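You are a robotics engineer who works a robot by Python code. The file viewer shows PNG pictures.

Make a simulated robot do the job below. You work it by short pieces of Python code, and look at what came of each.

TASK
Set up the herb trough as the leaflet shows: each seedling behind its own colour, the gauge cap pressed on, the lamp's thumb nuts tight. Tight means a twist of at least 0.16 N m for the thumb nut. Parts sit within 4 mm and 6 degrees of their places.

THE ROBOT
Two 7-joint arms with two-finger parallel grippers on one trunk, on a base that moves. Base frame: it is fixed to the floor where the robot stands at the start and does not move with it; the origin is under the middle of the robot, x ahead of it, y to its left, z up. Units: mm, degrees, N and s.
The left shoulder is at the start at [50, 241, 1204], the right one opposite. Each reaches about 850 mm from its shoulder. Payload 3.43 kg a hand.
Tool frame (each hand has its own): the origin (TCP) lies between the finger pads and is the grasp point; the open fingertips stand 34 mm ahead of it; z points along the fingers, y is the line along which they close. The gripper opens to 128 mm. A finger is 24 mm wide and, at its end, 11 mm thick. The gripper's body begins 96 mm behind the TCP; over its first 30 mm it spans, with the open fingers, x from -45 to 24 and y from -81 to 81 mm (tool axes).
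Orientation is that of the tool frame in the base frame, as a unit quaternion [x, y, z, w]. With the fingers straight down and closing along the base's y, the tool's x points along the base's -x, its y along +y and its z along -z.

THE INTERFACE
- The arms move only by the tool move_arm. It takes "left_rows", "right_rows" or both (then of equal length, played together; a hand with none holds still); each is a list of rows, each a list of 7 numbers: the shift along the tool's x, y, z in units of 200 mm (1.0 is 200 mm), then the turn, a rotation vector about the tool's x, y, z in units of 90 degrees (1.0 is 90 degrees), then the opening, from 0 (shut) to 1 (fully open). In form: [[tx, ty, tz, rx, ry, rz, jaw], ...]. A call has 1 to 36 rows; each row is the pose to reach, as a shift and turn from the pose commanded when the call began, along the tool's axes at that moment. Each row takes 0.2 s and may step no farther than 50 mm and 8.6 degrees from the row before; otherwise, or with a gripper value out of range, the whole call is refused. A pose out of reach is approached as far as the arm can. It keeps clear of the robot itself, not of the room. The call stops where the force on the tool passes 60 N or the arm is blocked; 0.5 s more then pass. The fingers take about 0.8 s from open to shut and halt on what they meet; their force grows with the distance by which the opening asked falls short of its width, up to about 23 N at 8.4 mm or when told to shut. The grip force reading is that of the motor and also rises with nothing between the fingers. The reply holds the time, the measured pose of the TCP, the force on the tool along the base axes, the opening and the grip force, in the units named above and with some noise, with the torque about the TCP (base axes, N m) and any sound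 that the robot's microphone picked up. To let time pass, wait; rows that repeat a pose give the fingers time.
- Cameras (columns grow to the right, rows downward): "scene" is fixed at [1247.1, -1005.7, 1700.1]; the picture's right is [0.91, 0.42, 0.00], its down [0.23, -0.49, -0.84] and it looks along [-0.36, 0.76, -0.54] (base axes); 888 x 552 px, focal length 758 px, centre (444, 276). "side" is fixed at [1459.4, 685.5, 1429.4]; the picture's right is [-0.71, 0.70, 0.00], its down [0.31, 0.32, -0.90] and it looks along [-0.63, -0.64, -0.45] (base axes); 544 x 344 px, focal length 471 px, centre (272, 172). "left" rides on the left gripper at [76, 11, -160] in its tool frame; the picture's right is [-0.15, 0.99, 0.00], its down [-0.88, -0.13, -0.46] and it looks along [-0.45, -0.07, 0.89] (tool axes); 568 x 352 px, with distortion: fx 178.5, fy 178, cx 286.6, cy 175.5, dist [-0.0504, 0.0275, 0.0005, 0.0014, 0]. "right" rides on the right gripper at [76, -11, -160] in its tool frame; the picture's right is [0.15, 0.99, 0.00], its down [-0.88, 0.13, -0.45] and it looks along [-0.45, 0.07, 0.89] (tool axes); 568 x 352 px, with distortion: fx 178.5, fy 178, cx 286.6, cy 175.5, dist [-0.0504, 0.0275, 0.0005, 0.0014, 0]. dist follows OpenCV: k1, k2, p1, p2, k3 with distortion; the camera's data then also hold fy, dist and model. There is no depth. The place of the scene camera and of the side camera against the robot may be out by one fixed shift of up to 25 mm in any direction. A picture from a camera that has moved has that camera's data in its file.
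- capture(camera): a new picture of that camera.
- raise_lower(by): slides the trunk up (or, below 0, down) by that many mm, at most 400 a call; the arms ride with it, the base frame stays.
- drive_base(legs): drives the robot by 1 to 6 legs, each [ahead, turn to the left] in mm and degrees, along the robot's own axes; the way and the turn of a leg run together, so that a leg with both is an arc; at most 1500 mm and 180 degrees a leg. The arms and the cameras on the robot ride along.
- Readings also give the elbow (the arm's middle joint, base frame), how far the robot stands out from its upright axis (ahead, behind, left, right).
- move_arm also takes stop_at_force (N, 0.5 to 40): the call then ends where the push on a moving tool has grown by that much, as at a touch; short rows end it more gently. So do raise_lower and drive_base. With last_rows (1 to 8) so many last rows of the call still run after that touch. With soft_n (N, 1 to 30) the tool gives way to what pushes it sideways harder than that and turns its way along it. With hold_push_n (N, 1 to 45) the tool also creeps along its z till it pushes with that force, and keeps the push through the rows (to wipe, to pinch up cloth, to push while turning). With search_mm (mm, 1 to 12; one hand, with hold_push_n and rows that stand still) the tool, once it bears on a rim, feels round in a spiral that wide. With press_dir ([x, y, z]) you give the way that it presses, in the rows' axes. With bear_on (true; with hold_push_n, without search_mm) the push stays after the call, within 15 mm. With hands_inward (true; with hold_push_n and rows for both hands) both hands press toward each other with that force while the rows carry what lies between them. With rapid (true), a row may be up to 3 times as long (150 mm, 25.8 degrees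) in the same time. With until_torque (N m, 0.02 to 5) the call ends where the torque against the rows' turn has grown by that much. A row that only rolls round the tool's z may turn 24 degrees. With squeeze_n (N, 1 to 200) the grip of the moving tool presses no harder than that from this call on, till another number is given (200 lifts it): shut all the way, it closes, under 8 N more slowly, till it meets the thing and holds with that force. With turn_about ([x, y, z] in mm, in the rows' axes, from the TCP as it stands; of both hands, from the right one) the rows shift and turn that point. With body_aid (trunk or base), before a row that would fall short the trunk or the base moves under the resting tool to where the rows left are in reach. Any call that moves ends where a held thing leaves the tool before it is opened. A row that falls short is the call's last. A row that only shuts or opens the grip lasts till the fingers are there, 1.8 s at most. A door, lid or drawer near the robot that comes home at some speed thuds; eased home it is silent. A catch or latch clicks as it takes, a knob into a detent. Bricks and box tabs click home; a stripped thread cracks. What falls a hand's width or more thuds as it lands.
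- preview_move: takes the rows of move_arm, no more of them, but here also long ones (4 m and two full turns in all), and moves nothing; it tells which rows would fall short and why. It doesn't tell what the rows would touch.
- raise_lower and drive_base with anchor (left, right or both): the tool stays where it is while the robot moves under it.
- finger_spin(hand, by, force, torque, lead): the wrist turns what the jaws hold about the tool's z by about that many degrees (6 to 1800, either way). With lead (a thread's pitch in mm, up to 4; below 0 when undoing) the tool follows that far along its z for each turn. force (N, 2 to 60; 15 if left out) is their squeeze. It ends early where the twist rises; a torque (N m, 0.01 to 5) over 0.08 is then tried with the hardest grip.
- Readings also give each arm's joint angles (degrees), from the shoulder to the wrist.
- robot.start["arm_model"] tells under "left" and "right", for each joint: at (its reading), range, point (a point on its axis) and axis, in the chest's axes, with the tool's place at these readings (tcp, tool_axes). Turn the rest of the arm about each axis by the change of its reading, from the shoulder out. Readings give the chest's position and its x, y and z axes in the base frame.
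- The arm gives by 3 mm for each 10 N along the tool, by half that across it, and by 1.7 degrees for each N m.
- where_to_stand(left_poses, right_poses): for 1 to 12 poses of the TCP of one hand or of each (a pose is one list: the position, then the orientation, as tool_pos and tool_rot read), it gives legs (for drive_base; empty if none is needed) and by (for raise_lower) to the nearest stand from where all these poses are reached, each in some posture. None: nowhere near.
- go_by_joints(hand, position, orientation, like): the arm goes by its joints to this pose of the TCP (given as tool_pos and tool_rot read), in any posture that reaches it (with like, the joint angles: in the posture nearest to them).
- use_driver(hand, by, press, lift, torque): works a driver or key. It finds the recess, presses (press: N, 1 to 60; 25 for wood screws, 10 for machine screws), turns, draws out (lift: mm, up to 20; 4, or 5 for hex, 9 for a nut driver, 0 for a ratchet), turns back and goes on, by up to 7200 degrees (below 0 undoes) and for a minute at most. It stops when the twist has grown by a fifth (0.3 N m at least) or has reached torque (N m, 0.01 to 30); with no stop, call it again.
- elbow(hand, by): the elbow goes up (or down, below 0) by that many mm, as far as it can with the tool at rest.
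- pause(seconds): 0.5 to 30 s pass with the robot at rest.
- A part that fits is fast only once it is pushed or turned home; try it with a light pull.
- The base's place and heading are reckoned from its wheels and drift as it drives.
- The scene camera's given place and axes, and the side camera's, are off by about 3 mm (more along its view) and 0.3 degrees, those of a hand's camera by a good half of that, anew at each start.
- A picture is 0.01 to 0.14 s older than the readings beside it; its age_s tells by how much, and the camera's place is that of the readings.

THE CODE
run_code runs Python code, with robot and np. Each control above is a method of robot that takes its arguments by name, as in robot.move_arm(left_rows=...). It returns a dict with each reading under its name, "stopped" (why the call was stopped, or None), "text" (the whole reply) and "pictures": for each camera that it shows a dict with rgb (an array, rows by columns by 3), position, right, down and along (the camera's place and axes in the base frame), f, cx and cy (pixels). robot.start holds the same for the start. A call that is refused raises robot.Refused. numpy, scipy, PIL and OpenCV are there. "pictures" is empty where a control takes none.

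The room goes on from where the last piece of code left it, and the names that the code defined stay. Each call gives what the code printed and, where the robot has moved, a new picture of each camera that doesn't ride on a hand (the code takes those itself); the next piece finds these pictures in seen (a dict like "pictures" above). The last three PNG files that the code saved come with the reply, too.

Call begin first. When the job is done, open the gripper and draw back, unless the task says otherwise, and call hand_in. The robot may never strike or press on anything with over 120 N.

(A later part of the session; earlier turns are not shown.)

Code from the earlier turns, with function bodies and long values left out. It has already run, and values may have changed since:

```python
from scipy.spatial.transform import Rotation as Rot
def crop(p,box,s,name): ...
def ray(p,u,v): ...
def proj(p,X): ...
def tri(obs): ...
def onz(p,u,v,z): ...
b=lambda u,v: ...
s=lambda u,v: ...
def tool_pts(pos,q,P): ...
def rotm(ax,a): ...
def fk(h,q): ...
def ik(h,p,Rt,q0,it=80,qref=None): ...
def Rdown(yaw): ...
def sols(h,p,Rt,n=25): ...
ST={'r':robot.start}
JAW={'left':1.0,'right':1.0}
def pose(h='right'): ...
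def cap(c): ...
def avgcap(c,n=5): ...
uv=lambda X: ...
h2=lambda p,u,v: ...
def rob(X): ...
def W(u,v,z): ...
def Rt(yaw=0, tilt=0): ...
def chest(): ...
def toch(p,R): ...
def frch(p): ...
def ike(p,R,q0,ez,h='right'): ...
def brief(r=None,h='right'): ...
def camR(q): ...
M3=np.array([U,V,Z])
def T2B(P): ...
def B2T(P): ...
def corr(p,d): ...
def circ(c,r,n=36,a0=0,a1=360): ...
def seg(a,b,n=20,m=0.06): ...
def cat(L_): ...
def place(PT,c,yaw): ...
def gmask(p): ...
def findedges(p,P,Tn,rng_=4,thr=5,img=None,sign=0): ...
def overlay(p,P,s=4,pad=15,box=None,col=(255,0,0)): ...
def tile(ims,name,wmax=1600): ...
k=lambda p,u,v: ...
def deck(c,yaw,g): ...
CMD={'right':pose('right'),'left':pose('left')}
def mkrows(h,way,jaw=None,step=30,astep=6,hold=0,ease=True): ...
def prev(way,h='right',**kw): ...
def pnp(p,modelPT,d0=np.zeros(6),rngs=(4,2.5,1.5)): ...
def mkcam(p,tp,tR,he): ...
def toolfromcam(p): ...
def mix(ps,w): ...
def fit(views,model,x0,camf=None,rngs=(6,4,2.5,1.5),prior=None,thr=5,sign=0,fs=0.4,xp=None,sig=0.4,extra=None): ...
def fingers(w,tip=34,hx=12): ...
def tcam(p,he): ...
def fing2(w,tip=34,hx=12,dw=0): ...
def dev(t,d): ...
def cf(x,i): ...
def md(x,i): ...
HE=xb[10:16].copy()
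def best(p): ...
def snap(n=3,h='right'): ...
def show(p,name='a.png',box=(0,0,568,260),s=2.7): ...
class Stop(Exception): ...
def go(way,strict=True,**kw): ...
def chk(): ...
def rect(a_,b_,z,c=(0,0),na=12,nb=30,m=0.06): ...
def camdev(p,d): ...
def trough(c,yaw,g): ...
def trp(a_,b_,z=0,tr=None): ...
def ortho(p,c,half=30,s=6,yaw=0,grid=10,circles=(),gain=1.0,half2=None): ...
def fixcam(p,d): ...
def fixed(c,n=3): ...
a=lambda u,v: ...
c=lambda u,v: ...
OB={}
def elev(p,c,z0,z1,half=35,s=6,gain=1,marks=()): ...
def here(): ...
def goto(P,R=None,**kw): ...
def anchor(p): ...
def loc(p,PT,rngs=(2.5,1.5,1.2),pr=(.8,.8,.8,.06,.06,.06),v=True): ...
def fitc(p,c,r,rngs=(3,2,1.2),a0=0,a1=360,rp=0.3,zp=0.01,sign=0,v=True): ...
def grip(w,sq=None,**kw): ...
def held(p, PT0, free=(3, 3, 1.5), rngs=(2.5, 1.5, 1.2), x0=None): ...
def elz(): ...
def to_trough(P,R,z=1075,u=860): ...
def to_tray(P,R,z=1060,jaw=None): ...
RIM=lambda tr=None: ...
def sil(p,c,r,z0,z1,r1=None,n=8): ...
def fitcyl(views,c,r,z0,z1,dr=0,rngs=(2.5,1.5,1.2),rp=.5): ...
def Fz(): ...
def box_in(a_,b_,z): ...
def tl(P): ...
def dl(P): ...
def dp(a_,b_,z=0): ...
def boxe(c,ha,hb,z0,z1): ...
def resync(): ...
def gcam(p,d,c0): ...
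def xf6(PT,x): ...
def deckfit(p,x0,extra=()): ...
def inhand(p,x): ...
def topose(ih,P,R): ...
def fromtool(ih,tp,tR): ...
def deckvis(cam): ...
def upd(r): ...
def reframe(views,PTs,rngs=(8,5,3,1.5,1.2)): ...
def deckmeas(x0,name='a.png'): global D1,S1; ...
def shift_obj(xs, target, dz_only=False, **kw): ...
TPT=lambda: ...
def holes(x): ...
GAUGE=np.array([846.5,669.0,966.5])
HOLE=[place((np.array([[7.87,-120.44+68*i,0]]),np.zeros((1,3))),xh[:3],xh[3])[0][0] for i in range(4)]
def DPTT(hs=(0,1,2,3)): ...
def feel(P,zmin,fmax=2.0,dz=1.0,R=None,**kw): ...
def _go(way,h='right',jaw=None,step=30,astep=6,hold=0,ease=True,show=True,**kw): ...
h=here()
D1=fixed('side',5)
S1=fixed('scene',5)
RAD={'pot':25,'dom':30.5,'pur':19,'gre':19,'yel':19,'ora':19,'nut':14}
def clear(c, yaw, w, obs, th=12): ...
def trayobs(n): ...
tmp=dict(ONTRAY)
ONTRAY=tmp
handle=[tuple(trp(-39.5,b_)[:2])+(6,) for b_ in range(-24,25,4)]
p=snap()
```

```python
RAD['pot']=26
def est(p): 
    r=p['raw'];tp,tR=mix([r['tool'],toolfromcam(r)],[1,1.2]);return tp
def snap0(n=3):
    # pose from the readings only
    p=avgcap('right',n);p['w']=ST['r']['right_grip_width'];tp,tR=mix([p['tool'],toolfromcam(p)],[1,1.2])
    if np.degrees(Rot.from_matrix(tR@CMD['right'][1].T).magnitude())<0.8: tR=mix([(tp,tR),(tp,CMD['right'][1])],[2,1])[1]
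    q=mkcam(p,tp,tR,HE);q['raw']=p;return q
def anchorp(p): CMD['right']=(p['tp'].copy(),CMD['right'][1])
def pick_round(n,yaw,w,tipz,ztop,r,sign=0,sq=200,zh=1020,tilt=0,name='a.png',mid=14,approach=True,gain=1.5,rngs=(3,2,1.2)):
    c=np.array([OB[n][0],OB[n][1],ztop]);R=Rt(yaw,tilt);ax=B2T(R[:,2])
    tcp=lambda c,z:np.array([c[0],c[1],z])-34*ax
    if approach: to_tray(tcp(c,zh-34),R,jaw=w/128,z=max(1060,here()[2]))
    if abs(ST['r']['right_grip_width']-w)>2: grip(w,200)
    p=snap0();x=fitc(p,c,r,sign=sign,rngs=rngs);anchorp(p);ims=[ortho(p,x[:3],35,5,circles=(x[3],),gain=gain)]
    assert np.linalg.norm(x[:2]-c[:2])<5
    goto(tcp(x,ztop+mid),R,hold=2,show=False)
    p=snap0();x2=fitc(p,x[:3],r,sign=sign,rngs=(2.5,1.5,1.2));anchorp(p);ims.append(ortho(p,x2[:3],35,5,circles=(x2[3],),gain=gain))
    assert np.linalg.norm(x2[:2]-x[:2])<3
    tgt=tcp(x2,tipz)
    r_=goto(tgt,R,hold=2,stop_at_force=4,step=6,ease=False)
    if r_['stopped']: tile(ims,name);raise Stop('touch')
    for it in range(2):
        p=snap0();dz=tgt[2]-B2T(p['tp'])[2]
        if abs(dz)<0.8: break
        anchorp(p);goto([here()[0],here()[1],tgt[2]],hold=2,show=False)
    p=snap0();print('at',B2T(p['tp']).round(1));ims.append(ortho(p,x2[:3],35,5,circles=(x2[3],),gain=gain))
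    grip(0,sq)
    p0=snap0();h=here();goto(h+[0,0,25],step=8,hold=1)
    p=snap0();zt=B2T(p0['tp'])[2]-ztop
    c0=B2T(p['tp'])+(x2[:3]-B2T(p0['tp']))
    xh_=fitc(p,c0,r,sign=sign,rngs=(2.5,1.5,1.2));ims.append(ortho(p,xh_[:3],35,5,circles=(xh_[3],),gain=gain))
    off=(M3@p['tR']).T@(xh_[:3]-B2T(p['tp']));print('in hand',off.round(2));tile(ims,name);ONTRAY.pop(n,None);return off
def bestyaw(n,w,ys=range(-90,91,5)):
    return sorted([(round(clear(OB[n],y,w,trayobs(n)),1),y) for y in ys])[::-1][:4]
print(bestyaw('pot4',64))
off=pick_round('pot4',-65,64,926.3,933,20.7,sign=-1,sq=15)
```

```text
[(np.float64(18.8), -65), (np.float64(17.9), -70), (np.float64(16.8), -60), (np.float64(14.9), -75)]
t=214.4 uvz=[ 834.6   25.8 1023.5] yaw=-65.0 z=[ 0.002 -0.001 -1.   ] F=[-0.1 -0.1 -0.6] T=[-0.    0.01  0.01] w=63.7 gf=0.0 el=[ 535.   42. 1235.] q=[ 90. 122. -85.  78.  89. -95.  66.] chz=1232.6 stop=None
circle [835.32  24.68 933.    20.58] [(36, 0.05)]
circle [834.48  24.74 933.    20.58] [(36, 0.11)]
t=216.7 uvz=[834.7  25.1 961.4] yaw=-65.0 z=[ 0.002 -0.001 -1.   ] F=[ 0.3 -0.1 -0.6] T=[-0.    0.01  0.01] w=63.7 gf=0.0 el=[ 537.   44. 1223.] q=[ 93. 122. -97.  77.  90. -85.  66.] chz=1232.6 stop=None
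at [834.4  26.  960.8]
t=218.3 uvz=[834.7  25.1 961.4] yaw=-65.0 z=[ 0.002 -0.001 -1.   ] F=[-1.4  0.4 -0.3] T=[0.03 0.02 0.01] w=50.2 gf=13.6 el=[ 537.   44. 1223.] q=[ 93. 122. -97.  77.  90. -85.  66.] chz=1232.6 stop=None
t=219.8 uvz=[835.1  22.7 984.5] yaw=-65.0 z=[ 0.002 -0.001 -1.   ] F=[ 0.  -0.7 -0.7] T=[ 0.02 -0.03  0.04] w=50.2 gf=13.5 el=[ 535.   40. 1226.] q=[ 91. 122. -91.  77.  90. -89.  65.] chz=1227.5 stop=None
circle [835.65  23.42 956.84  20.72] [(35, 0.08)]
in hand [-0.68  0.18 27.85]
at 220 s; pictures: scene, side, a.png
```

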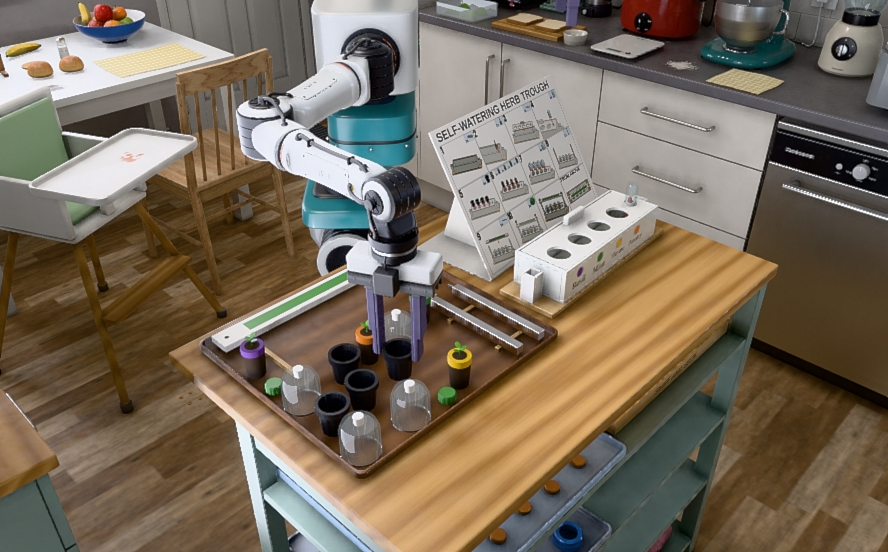

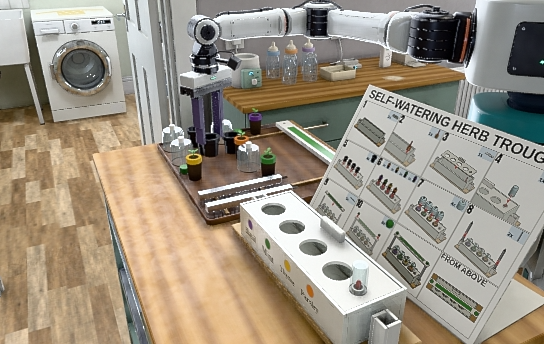

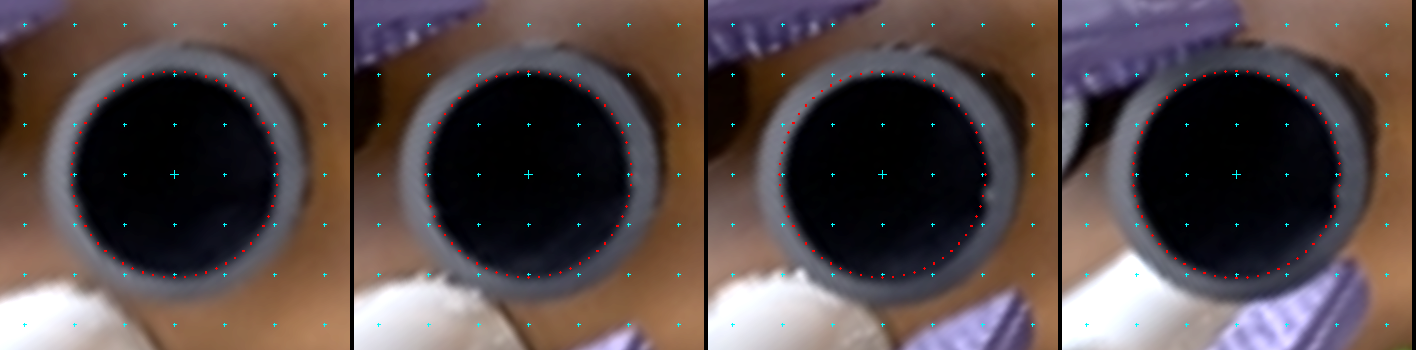

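```python
def tcpfor(c,off,R): return np.array(c,float)-(M3@R)@off
FREE=[0,1,2,3]
def locT(v=True):
    p=loc(snap0(),DPTT(FREE),rngs=(3,1.5,1.2),v=v);anchorp(p);return p
def potview(name='a.png',i=3,z0=945,z1=1035):
    global D1,S1
    D1=fixed('side');S1=fixed('scene');tile([elev(q,HOLE[i],z0,z1,40,6,1.2) for q in(D1,S1)],name)
i=3;FREE=[0,1,2];R=Rt(50)
to_trough(tcpfor(HOLE[i]+[0,0,60],off,R),R,z=1090)
p=locT();print(here(),tcpfor(HOLE[i]+[0,0,60],off,R))
potview()
zt=here()[2]-off[2]
fitcyl([D1,S1],HOLE[i],18.7,zt-46,zt-36,dr=.6);fitcyl([D1,S1],HOLE[i],20.5,zt-30,zt-20,dr=.6)
```

```text
t=230.9 uvz=[ 848.6  616.5 1048.5] yaw=50.1 z=[ 0.  0. -1.] F=[0.8 0.2 0.3] T=[ 0.01 -0.01 -0.02] w=50.2 gf=13.1 el=[ 743.  339. 1325.] q=[ 116.   46. -122.   80.  110.  -81.   23.] chz=1232.1 stop=None
loc [ 0.36 -0.25 -0.76 -0.   -0.   -0.02] [(120, 0.15)]
[ 848.73753264  616.86493762 1047.80430097] [ 847.4275887   618.15680271 1048.57232525]
cyl [848.33 617.24  18.48] [(16, 0.14), (16, 0.06)]
cyl [848.44 617.62  20.01] [(16, 0.11), (13, 0.04)]
at 231 s; pictures: scene, side, a.png
```

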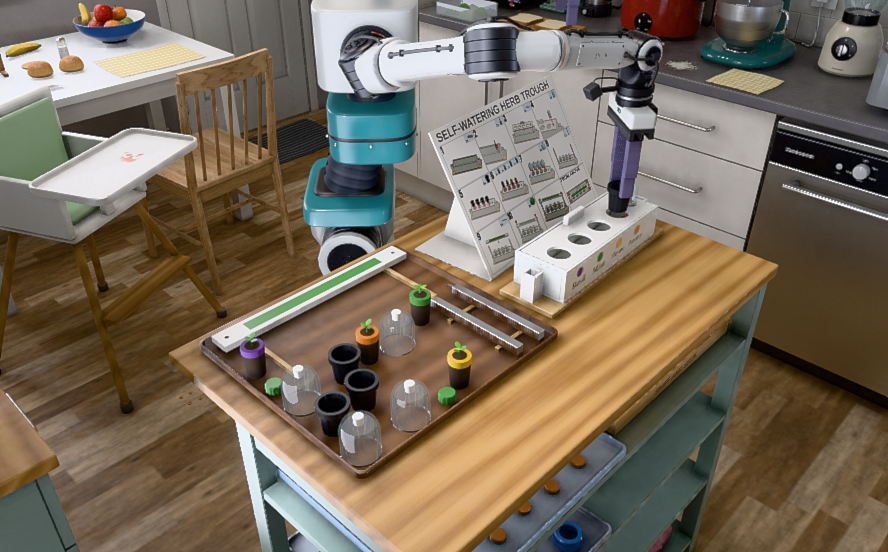

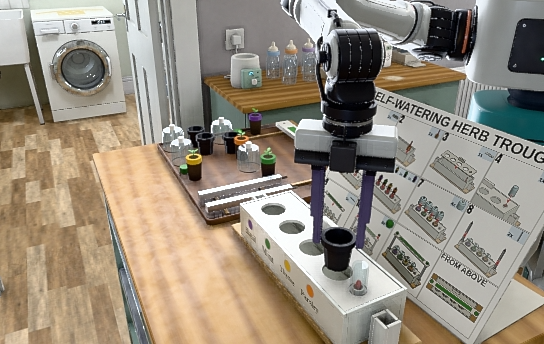

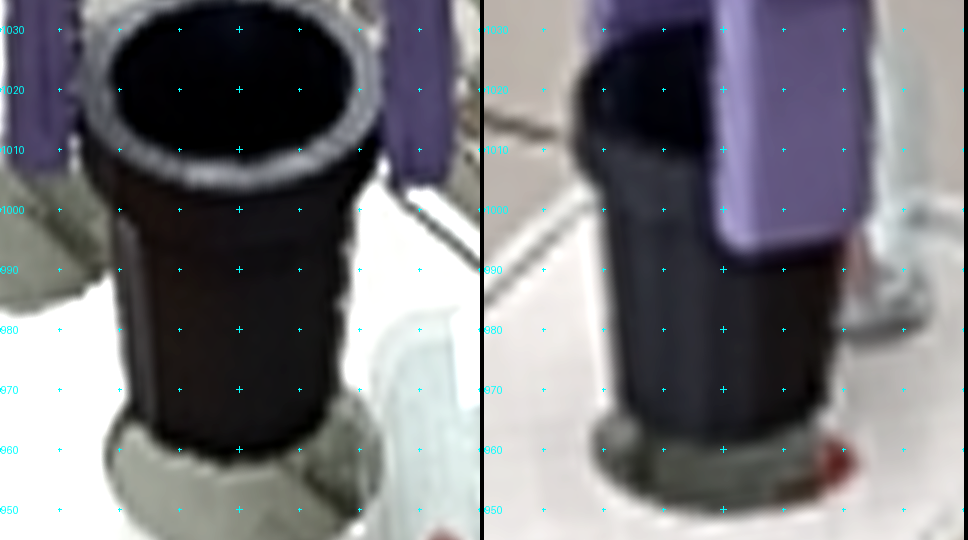

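```python
def lower_release(c,ztop_seat,off,R,w_open,mid=18,f=3,up=45,extra=4,rel=True):
    P=tcpfor([c[0],c[1],ztop_seat],off,R)
    goto(P+[0,0,mid],R,hold=1,stop_at_force=f+1,step=6,ease=False,show=False)
    if ST['r']['stopped']: raise Stop('early touch')
    p=locT();print('err',(here()-P).round(1))
    r=goto(P-[0,0,extra],R,stop_at_force=f,step=2,ease=False,show=False)
    p=locT();print('stop err',(here()-P).round(1),'F',B2T(ST['r']['right_ft_force']).round(1))
    return P
P=lower_release(HOLE[i],970.5,off,R,60)
potview(z0=945,z1=1000)
```

```text
loc [ 0.1  -0.16 -1.01  0.01  0.   -0.01] [(110, 0.13)]
err [-0.7 -0.  17.8]
t=235.6 uvz=[848.  619.  997.3] yaw=50.1 z=[ 0.  0. -1.] F=[ 0.2 -0.   0.1] T=[0.   0.   0.03] w=50.2 gf=13.5 el=[ 749.  343. 1304.] q=[ 111.   46. -124.   81.  108.  -75.   24.] chz=1232.0 stop=stopped in row 11 (right hand): the force on the tool changed by as much as was asked; the commanded pose now lies on the row's line, as far along as the tool got
   > stopped in row 11 (right hand): the force on the tool changed by as much as was asked; the commanded pose now lies on the row's line, as far along as the tool got
loc [ 0.14 -0.08 -0.1  -0.    0.    0.02] [(104, 0.09)]
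stop err [-0.   0.8 -1.2] F [ 0.2 -0.   0.1]
at 236 s; pictures: scene, side, a.png
```

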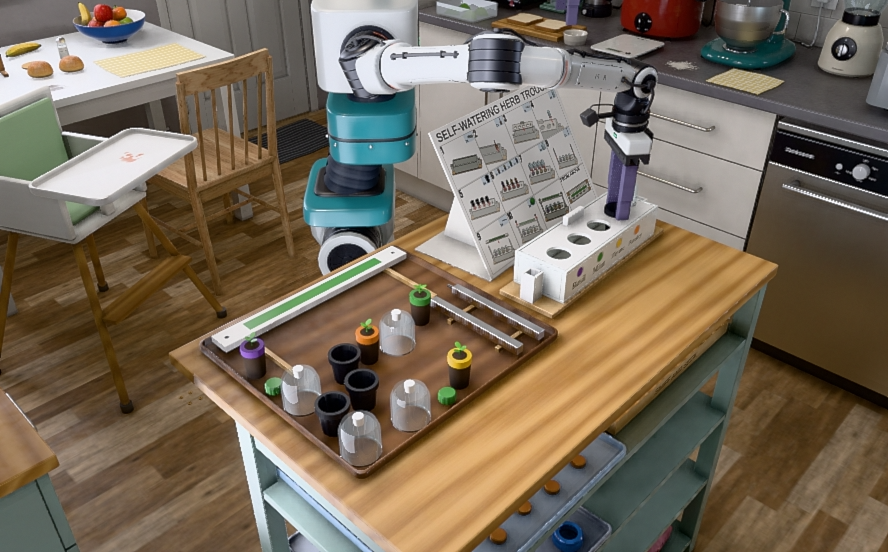

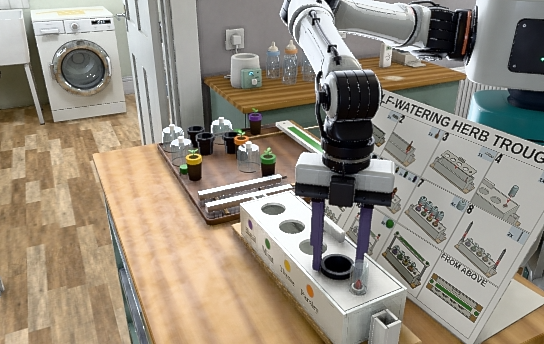

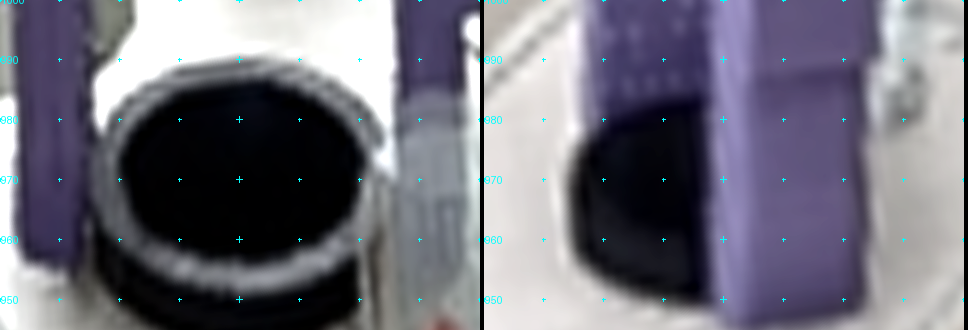

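```python
def release(w,up=50):
    grip(w,200,show=False);h=here();goto(h+[0,0,up],step=12,hold=1,show=False)
release(60)
p=locT();POT={3:fitc(p,HOLE[3]+[0,0,8.8],20.7,sign=-1)}
print(bestyaw('pot1',64))
off=pick_round('pot1',-80,64,926,933,20.7,sign=-1,sq=15)
def place_pot(i,yaw):
    global FREE
    FREE=list(range(i));R=Rt(yaw)
    to_trough(tcpfor(HOLE[i]+[0,0,60],off,R),R,z=1090)
    p=locT();zt=here()[2]-off[2];D1=fixed('side');S1=fixed('scene')
    x=fitcyl([D1,S1],HOLE[i],18.6,zt-46,zt-36,dr=.6)
    assert np.linalg.norm(x[:2]-HOLE[i][:2])<4
    P=lower_release(HOLE[i],969.3,off,R,60)
    assert here()[2]-P[2]<1.6
    release(60);p=locT();POT[i]=fitc(p,HOLE[i]+[0,0,8.8],20.7,sign=-1);show(p,'b.png')
place_pot(2,45)
```

```text
loc [-0.2   0.04 -1.15  0.    0.   -0.03] [(120, 0.1)]
circle [847.44 618.92 969.53  20.62] [(30, 0.06)]
[(np.float64(17.4), -55), (np.float64(15.0), -60), (np.float64(14.5), -50), (np.float64(11.6), -45)]
t=246.6 uvz=[ 758.3  -23.1 1022.7] yaw=-79.9 z=[ 0.006 -0.001 -1.   ] F=[0.4 0.1 0.7] T=[-0.02 -0.01  0.02] w=63.9 gf=0.1 el=[ 465.   26. 1241.] q=[ 87. 136. -85.  84.  92. -93.  74.] chz=1226.5 stop=None
circle [758.19 -21.53 933.    20.64] [(36, 0.08)]
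circle [759.45 -20.91 933.    20.66] [(35, 0.08)]
t=249.1 uvz=[758.3 -21.3 960.6] yaw=-79.9 z=[ 0.001 -0.003 -1.   ] F=[-0.9  0.1  0.4] T=[-0.02 -0.01  0.  ] w=63.9 gf=0.0 el=[ 458.   30. 1223.] q=[ 91. 136. -96.  85.  90. -85.  74.] chz=1226.5 stop=None
at [758.4 -20.5 960.6]
t=250.5 uvz=[758.4 -21.4 960.6] yaw=-79.9 z=[ 0.001 -0.003 -1.   ] F=[-0.4  0.5  0.4] T=[-0.04 -0.03  0.  ] w=49.7 gf=13.8 el=[ 458.   30. 1223.] q=[ 91. 136. -96.  85.  90. -85.  74.] chz=1226.5 stop=None
t=252.1 uvz=[758.1 -20.4 986. ] yaw=-79.9 z=[ 0.002 -0.001 -1.   ] F=[ 0.4 -0.7  0. ] T=[-0.   -0.02  0.  ] w=49.7 gf=13.8 el=[ 460.   30. 1231.] q=[ 89. 136. -91.  85.  91. -88.  74.] chz=1226.5 stop=None
circle [758.82 -20.67 958.21  20.73] [(31, 0.07)]
in hand [-0.47  0.16 27.59]
t=262.8 uvz=[ 846.9  549.6 1048.2] yaw=44.8 z=[ 0.003  0.002 -1.   ] F=[ 0.2  0.6 -0.5] T=[ 0.   -0.01  0.02] w=49.7 gf=13.9 el=[ 738.  270. 1305.] q=[ 120.   59. -122.   91.  105.  -84.   28.] chz=1229.9 stop=None
loc [-0.35  0.7  -0.59 -0.02 -0.    0.03] [(136, 0.1)]
cyl [846.12 548.75  18.21] [(16, 0.07), (15, 0.08)]
loc [ 0.52  0.28 -0.47 -0.03 -0.01 -0.03] [(119, 0.1)]
err [ 1.   0.7 17.5]
t=267.5 uvz=[848.4 549.9 998.6] yaw=45.1 z=[ 0.003  0.002 -1.   ] F=[ 0.7 -0.6 -0.1] T=[-0.01 -0.03 -0.03] w=49.7 gf=13.7 el=[ 744.  272. 1287.] q=[ 112.   60. -121.   92.  101.  -79.   28.] chz=1233.7 stop=stopped in row 11 (right hand): the force on the tool changed by as much as was asked; the commanded pose now lies on the row's line, as far along as the tool got
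   > stopped in row 11 (right hand): the force on the tool changed by as much as was asked; the commanded pose now lies on the row's line, as far along as the tool got
loc [-0.17  0.87 -1.33  0.01  0.   -0.01] [(109, 0.08)]
stop err [0.1 0.5 0. ] F [ 0.7 -0.6 -0.1]
loc [ 0.63  1.37 -0.44 -0.02 -0.01  0.  ] [(131, 0.13)]
circle [849.29 550.75 969.53  20.68] [(27, 0.09)]
at 271 s; pictures: scene, side, a.png, b.png
```

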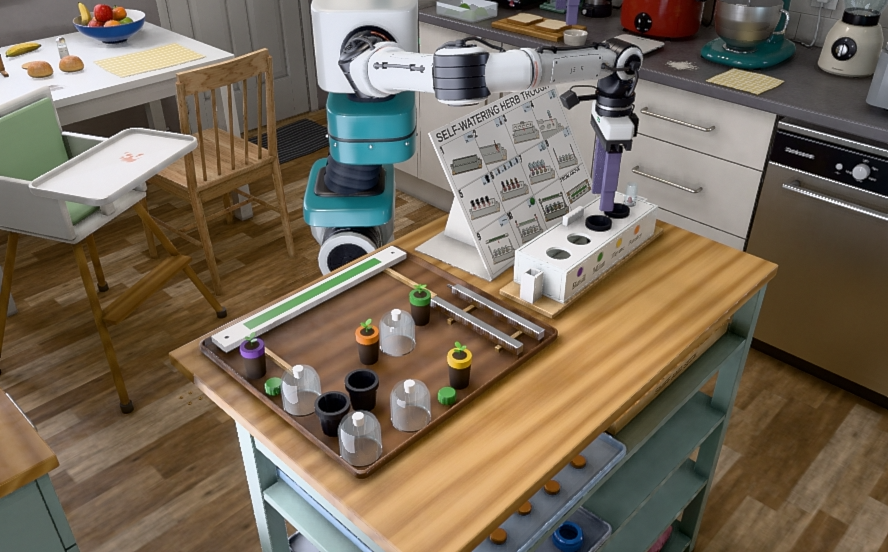

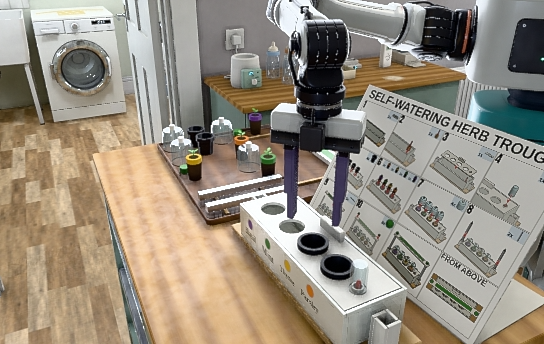

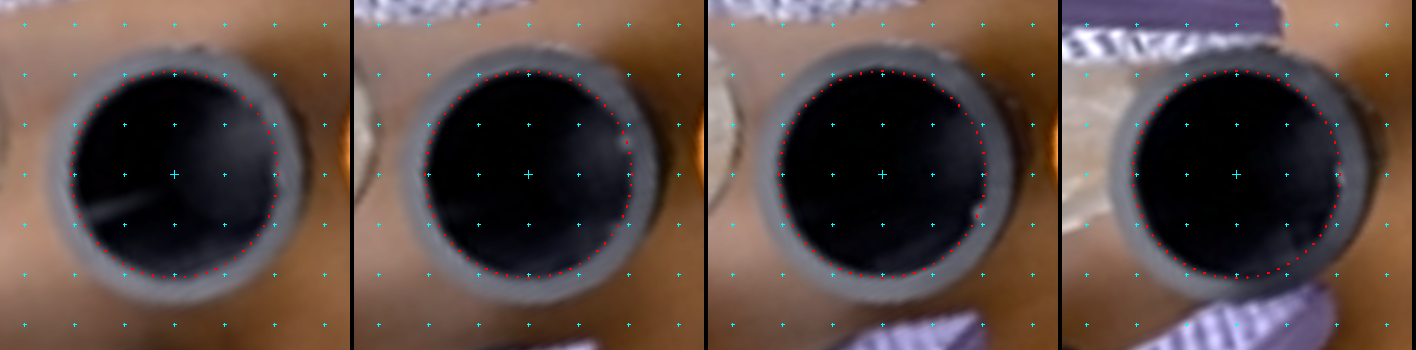

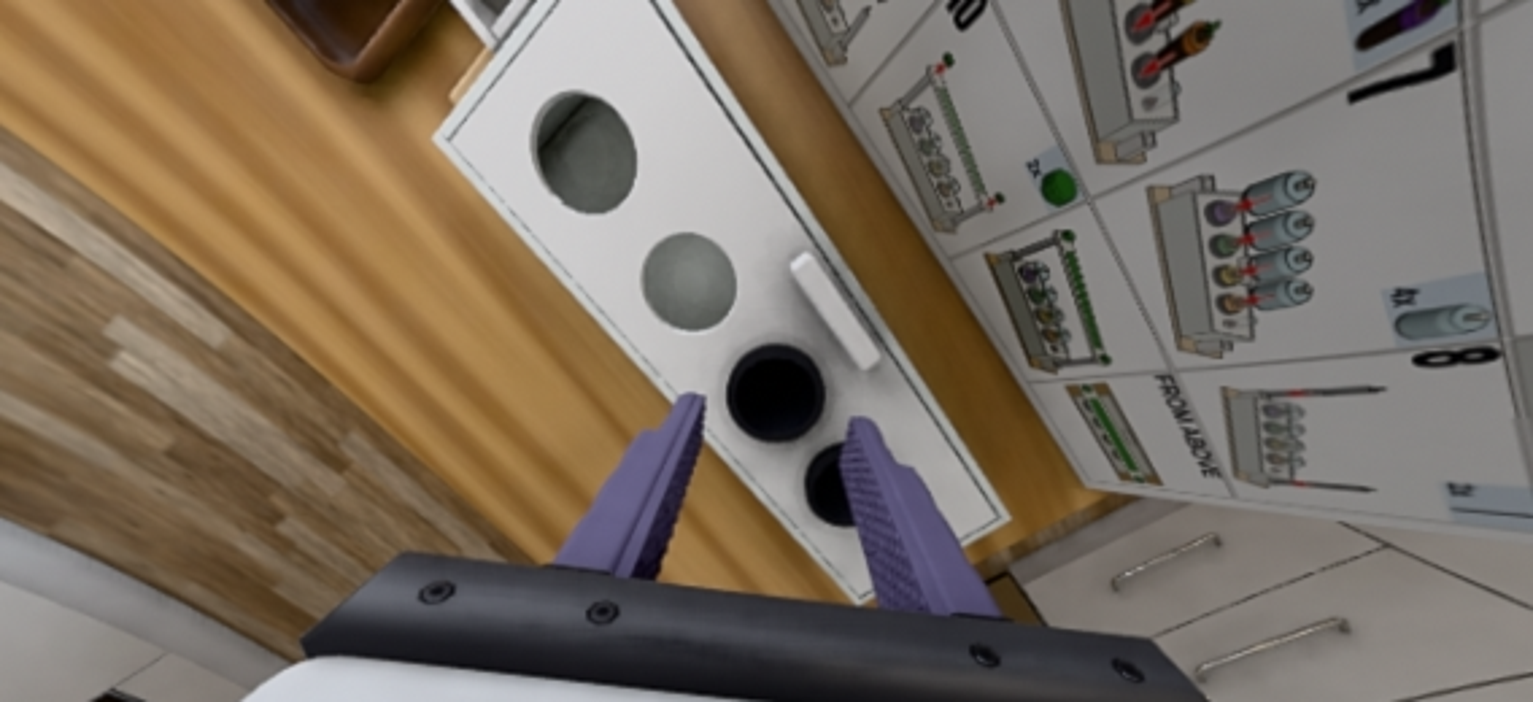

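```python
b3=bestyaw('pot3',62);print(b3,bestyaw('pot2',62))
off=pick_round('pot3',b3[0][1],62,926,933,20.7,sign=-1,sq=15)
place_pot(1,-55)
```

```text
[(np.float64(14.8), 65), (np.float64(13.1), 70), (np.float64(11.9), 60), (np.float64(10.3), 75)] [(np.float64(7.6), -45), (np.float64(6.1), -40), (np.float64(3.9), -50), (np.float64(2.4), -35)]
t=278.1 uvz=[ 824.7  -46.6 1020.3] yaw=65.2 z=[-0.001 -0.001 -1.   ] F=[0.  0.3 0. ] T=[-0.02  0.03  0.  ] w=62.0 gf=0.0 el=[ 540.   42. 1238.] q=[ 88. 122. -85.  63.  89. -94. -78.] chz=1233.7 stop=None
circle [825.75 -43.6  933.    20.74] [(36, 0.05)]
circle [825.53 -42.91 933.    20.75] [(36, 0.06)]
t=280.4 uvz=[824.9 -42.7 961.7] yaw=65.2 z=[-0.001 -0.001 -1.   ] F=[-0.8 -0.2 -0.1] T=[0.03 0.02 0.02] w=62.0 gf=0.0 el=[ 538.   41. 1224.] q=[ 93. 122. -97.  63.  90. -85. -78.] chz=1233.7 stop=None
at [824.8 -43.9 960.5]
t=283.4 uvz=[825.9 -43.8 961.3] yaw=65.2 z=[-0.003 -0.003 -1.   ] F=[-0.   0.1 -0.4] T=[ 0.   -0.01  0.  ] w=49.9 gf=13.2 el=[ 536.   42. 1220.] q=[ 93. 122. -97.  63.  90. -85. -78.] chz=1233.7 stop=None
t=284.9 uvz=[825.2 -43.6 985.4] yaw=65.2 z=[-0.003 -0.003 -1.   ] F=[ 1.2  0.4 -0.1] T=[ 0.03 -0.02  0.01] w=49.9 gf=13.3 el=[ 536.   44. 1231.] q=[ 91. 122. -92.  64.  90. -88. -78.] chz=1233.7 stop=None
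circle [826.47 -42.01 958.01  20.84] [(35, 0.06)]
in hand [-1.31  0.16 27.57]
t=294.0 uvz=[ 849.   481.8 1050.3] yaw=-54.8 z=[ 0.005 -0.004 -1.   ] F=[-0.1 -0.  -0.1] T=[ 0.02  0.02 -0.05] w=49.9 gf=13.6 el=[ 719.  209. 1291.] q=[ 124.   71. -123.   98.  100.  -88.  124.] chz=1232.0 stop=None
loc [ 0.18  0.36 -1.55 -0.01  0.    0.05] [(81, 0.1)]
cyl [849.7  483.29  18.52] [(16, 0.11), (16, 0.15)]
loc [ 0.19 -0.6  -0.88 -0.02  0.01  0.05] [(75, 0.09)]
err [-1.   0.9 16.4]
t=298.5 uvz=[850.4 483.5 998.2] yaw=-54.8 z=[ 0.005 -0.004 -1.   ] F=[ 0.  -0.1 -1. ] T=[ 0.01 -0.02 -0.03] w=49.9 gf=13.4 el=[ 721.  211. 1275.] q=[ 118.   72. -124.   98.   97.  -82.  124.] chz=1232.0 stop=stopped in row 11 (right hand): the force on the tool changed by as much as was asked; the commanded pose now lies on the row's line, as far along as the tool got
   > stopped in row 11 (right hand): the force on the tool changed by as much as was asked; the commanded pose now lies on the row's line, as far along as the tool got
loc [-0.61  0.3  -0.65 -0.02  0.01  0.06] [(71, 0.11)]
stop err [ 0.8 -0.9  0.6] F [ 0.  -0.1 -1. ]
loc [ 0.54 -0.95 -0.81 -0.04 -0.    0.06] [(86, 0.11)]
circle [851.93 481.92 969.53  20.75] [(20, 0.16)]
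at 302 s; pictures: scene, side, a.png, b.png
```

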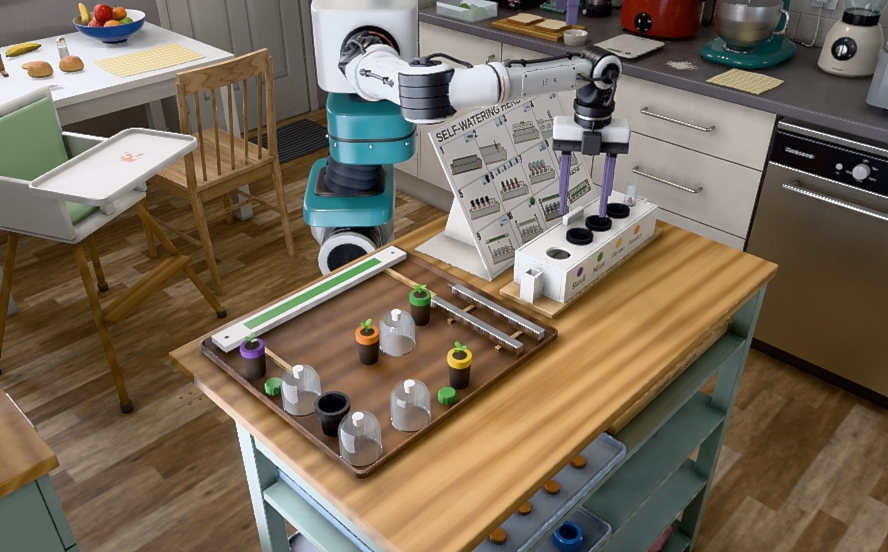

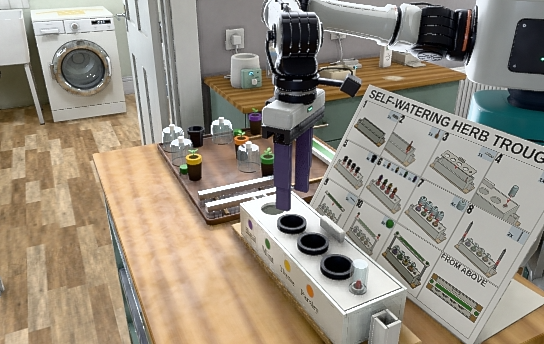

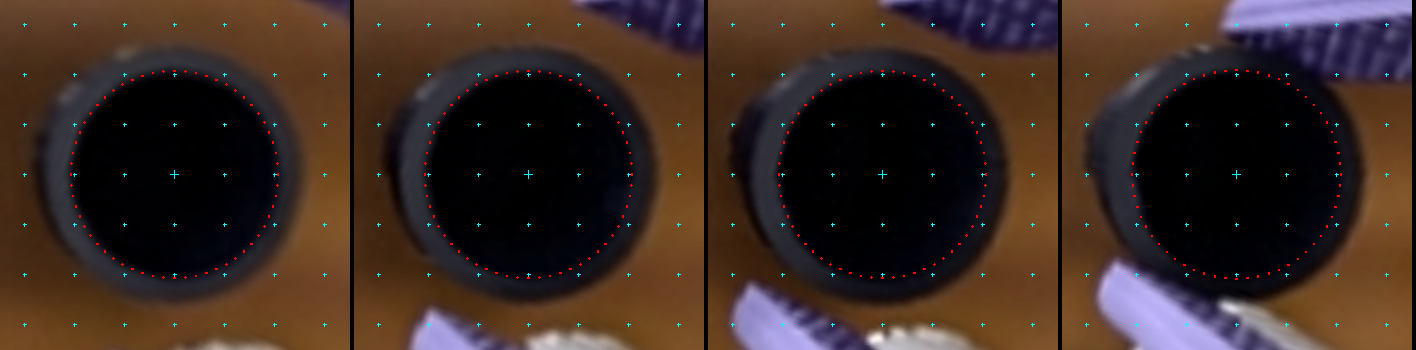

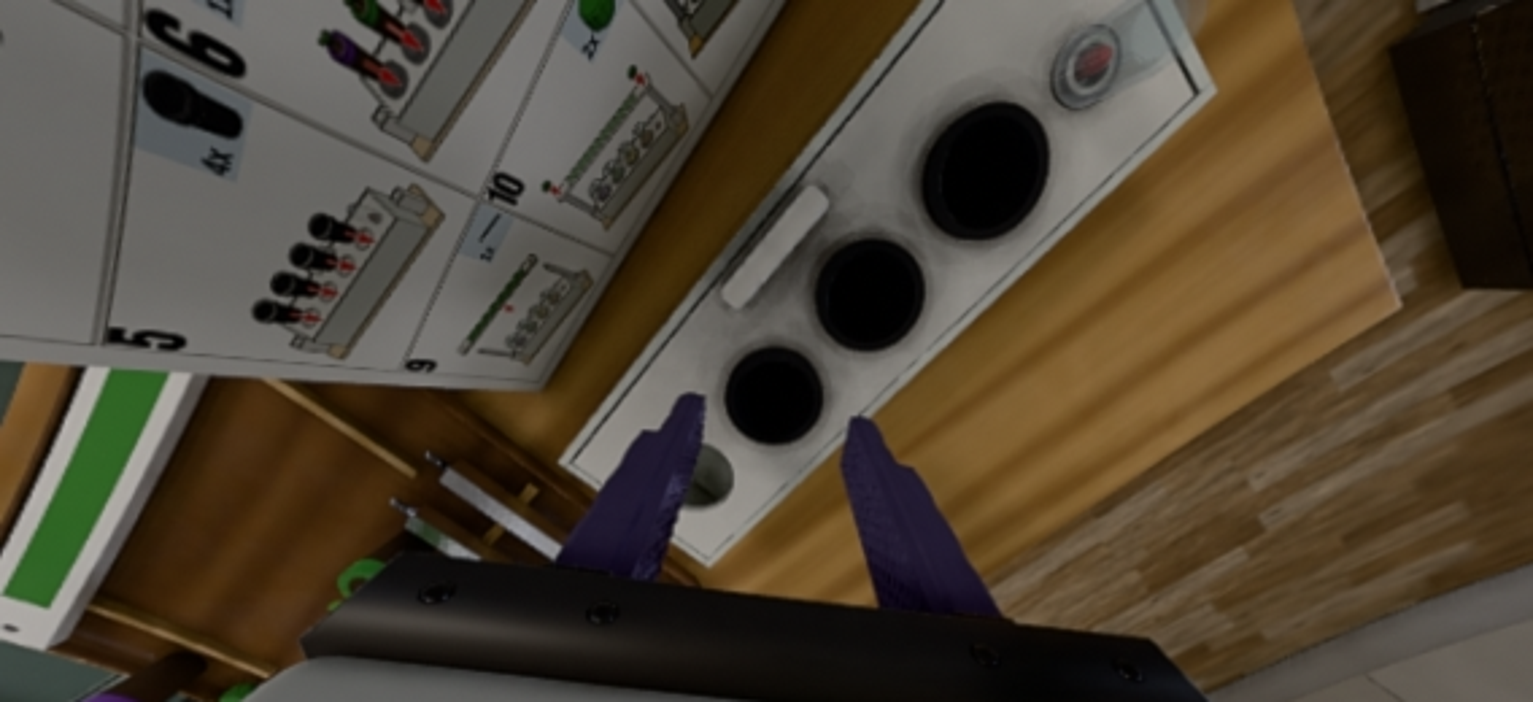

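```python
b2=bestyaw('pot2',64);print(b2)
off=pick_round('pot2',b2[0][1],64,926,933,20.7,sign=-1,sq=15)
place_pot(0,55)
```

```text
[(np.float64(30.8), -5), (np.float64(28.6), -10), (np.float64(27.8), 0), (np.float64(25.6), -15)]
t=307.9 uvz=[ 831.1 -104.3 1022.4] yaw=-5.0 z=[ 0.002 -0.002 -1.   ] F=[0.6 0.5 0.3] T=[0.02 0.01 0.01] w=63.9 gf=0.0 el=[ 578.   59. 1239.] q=[ 88. 114. -83.  39.  86. -94. -24.] chz=1232.0 stop=None
circle [ 833.03 -106.34  933.     20.66] [(36, 0.04)]
circle [ 832.9  -106.27  933.     20.66] [(36, 0.06)]
t=310.2 uvz=[ 831.5 -106.5  960.3] yaw=-5.0 z=[ 0.002 -0.002 -1.   ] F=[0.5 0.1 0. ] T=[ 0.03 -0.    0.  ] w=63.9 gf=0.0 el=[ 579.   61. 1211.] q=[ 99. 113. -99.  37.  88. -87. -25.] chz=1232.0 stop=None
at [ 831.4 -105.9  960.2]
t=311.8 uvz=[ 831.7 -106.4  960.3] yaw=-5.0 z=[ 0.002 -0.002 -1.   ] F=[ 0.3  0.5 -0.2] T=[-0.01 -0.    0.02] w=50.1 gf=13.3 el=[ 579.   61. 1211.] q=[ 99. 113. -99.  37.  88. -87. -25.] chz=1232.0 stop=None
t=313.4 uvz=[ 833.  -106.3  983.1] yaw=-5.0 z=[ 0.002 -0.002 -1.   ] F=[ 0.5 -0.5 -0.9] T=[-0.04  0.04  0.01] w=50.1 gf=13.2 el=[ 580.   63. 1226.] q=[ 95. 113. -92.  38.  87. -90. -25.] chz=1232.0 stop=None
circle [ 834.78 -105.83  956.25   20.78] [(33, 0.08)]
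in hand [-1.82  0.31 27.22]
t=319.8 uvz=[ 849.3  415.1 1045.5] yaw=54.8 z=[ 0.007  0.    -1.   ] F=[-0.   0.4 -0.7] T=[-0.01  0.06 -0.02] w=50.1 gf=13.5 el=[ 697.  158. 1226.] q=[  74.   84.  -64.  103.   90. -100.    9.] chz=1232.0 stop=None
loc [-0.55 -0.55 -0.7  -0.    0.01  0.  ] [(67, 0.12)]
cyl [849.85 414.52  18.32] [(16, 0.08), (16, 0.08)]
loc [-0.4   0.11 -0.84  0.    0.   -0.01] [(60, 0.13)]
err [ 0.7 -0.9 18.2]
t=324.5 uvz=[851.6 413.9 998.1] yaw=55.0 z=[ 0.006 -0.001 -1.   ] F=[-0.7 -0.  -0.1] T=[-0.02  0.   -0.02] w=50.1 gf=14.0 el=[ 696.  153. 1220.] q=[ 68.  85. -67. 103.  88. -92.   8.] chz=1232.0 stop=stopped in row 12 (right hand): the force on the tool changed by as much as was asked; the commanded pose now lies on the row's line, as far along as the tool got
   > stopped in row 12 (right hand): the force on the tool changed by as much as was asked; the commanded pose now lies on the row's line, as far along as the tool got
loc [ 0.09 -0.66 -0.81 -0.    0.    0.  ] [(56, 0.15)]
stop err [0.1 0.2 0.5] F [-0.7 -0.  -0.1]
loc [ 0.17 -0.24 -0.58 -0.   -0.    0.01] [(60, 0.1)]
circle [853.7  417.28 969.53  22.06] [(26, 0.53)]
at 327 s; pictures: scene, side, a.png, b.png
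```

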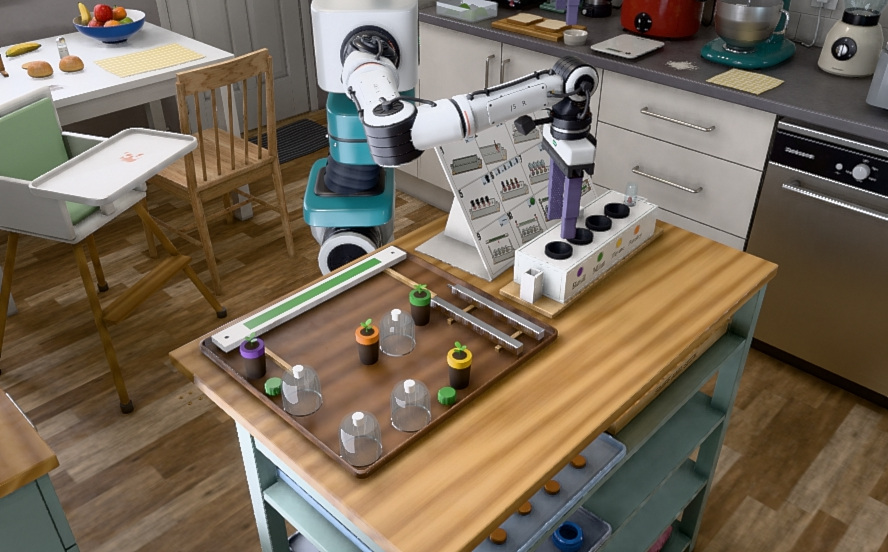

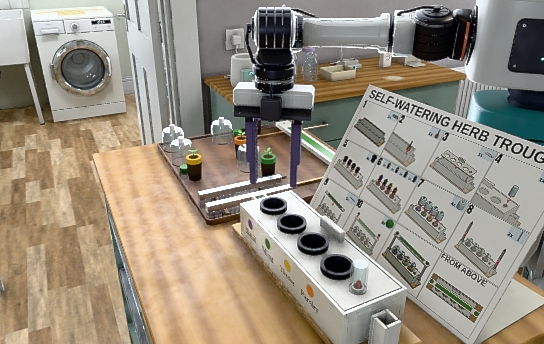

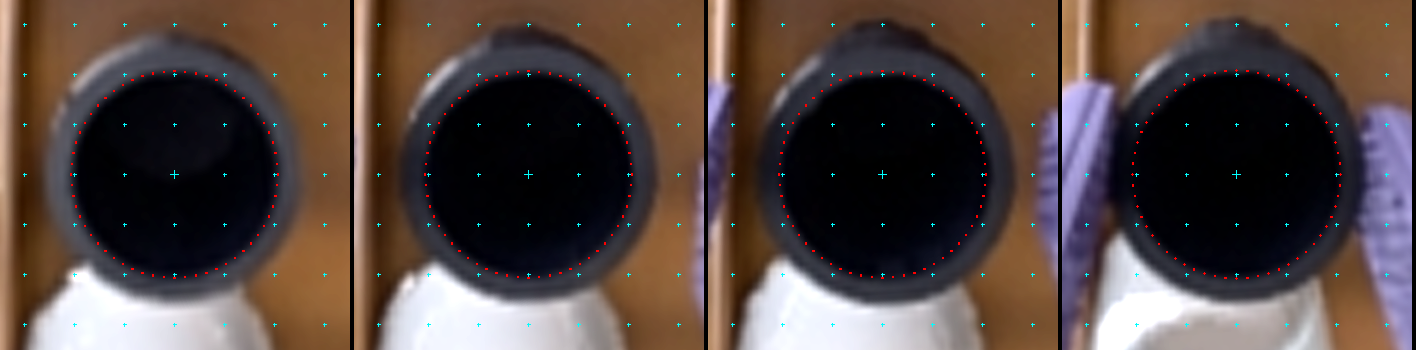

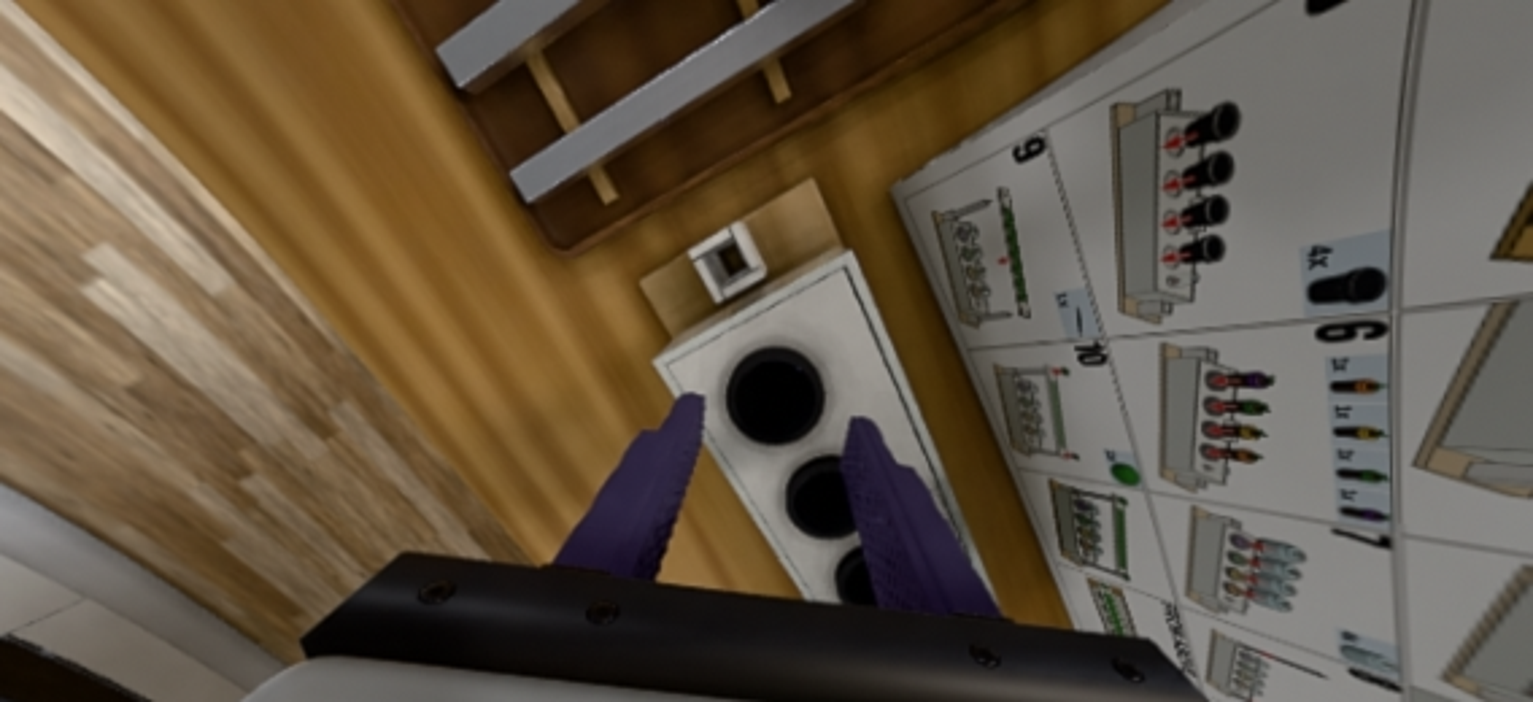

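```python
FREE=[]
PV=[]
for v_ in(450,590):
    to_trough([922,v_,1050],Rt(0),z=1060,u=900);PV.append(locT())
for i in range(4):
    q=PV[i//2];POT[i]=fitc(q,HOLE[i]+[0,0,8],25.8,sign=-1);print((POT[i][:2]-HOLE[i][:2]).round(1))
D1=fixed('side');S1=fixed('scene')
tile([ortho(PV[i//2],POT[i][:3]+[0,0,.8],35,5,circles=(20.7,POT[i][3]),gain=2) for i in range(4)]+[overlay(q,cat([circ(POT[i][:3]+[0,0,.8],25.5) for i in range(4)])[0],7) for q in(S1,D1)],'a.png',1600)
```

```text
t=330.6 uvz=[ 921.5  448.9 1052.6] yaw=0.2 z=[-0.002 -0.    -1.   ] F=[ 0.1 -0.1  0.4] T=[-0.    0.01  0.01] w=60.1 gf=0.1 el=[ 734.  229. 1215.] q=[  77.   70.  -62.   80.   83. -105.   54.] chz=1232.0 stop=None
loc [-0.54 -0.2  -1.04 -0.03 -0.    0.07] [(139, 0.11)]
t=335.8 uvz=[ 923.2  590.9 1050.2] yaw=0.2 z=[-0.002 -0.    -1.   ] F=[ 0.   0.2 -0.1] T=[ 0.03 -0.    0.02] w=60.1 gf=0.1 el=[ 746.  348. 1304.] q=[ 110.   46. -117.   62.  108.  -86.   58.] chz=1231.6 stop=None
loc [-0.36 -0.44 -0.36  0.    0.    0.05] [(119, 0.11)]
circle [852.07 413.82 968.73  25.62] [(36, 0.07)]
[-0.2 -1. ]
circle [851.05 482.44 968.73  25.75] [(36, 0.11)]
[ 0.3 -0.4]
circle [848.95 549.72 968.73  25.7 ] [(36, 0.06)]
[-0.3 -1.1]
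circle [847.17 618.34 968.73  25.69] [(36, 0.09)]
[-0.6 -0.4]
at 336 s; pictures: scene, side, a.png
```

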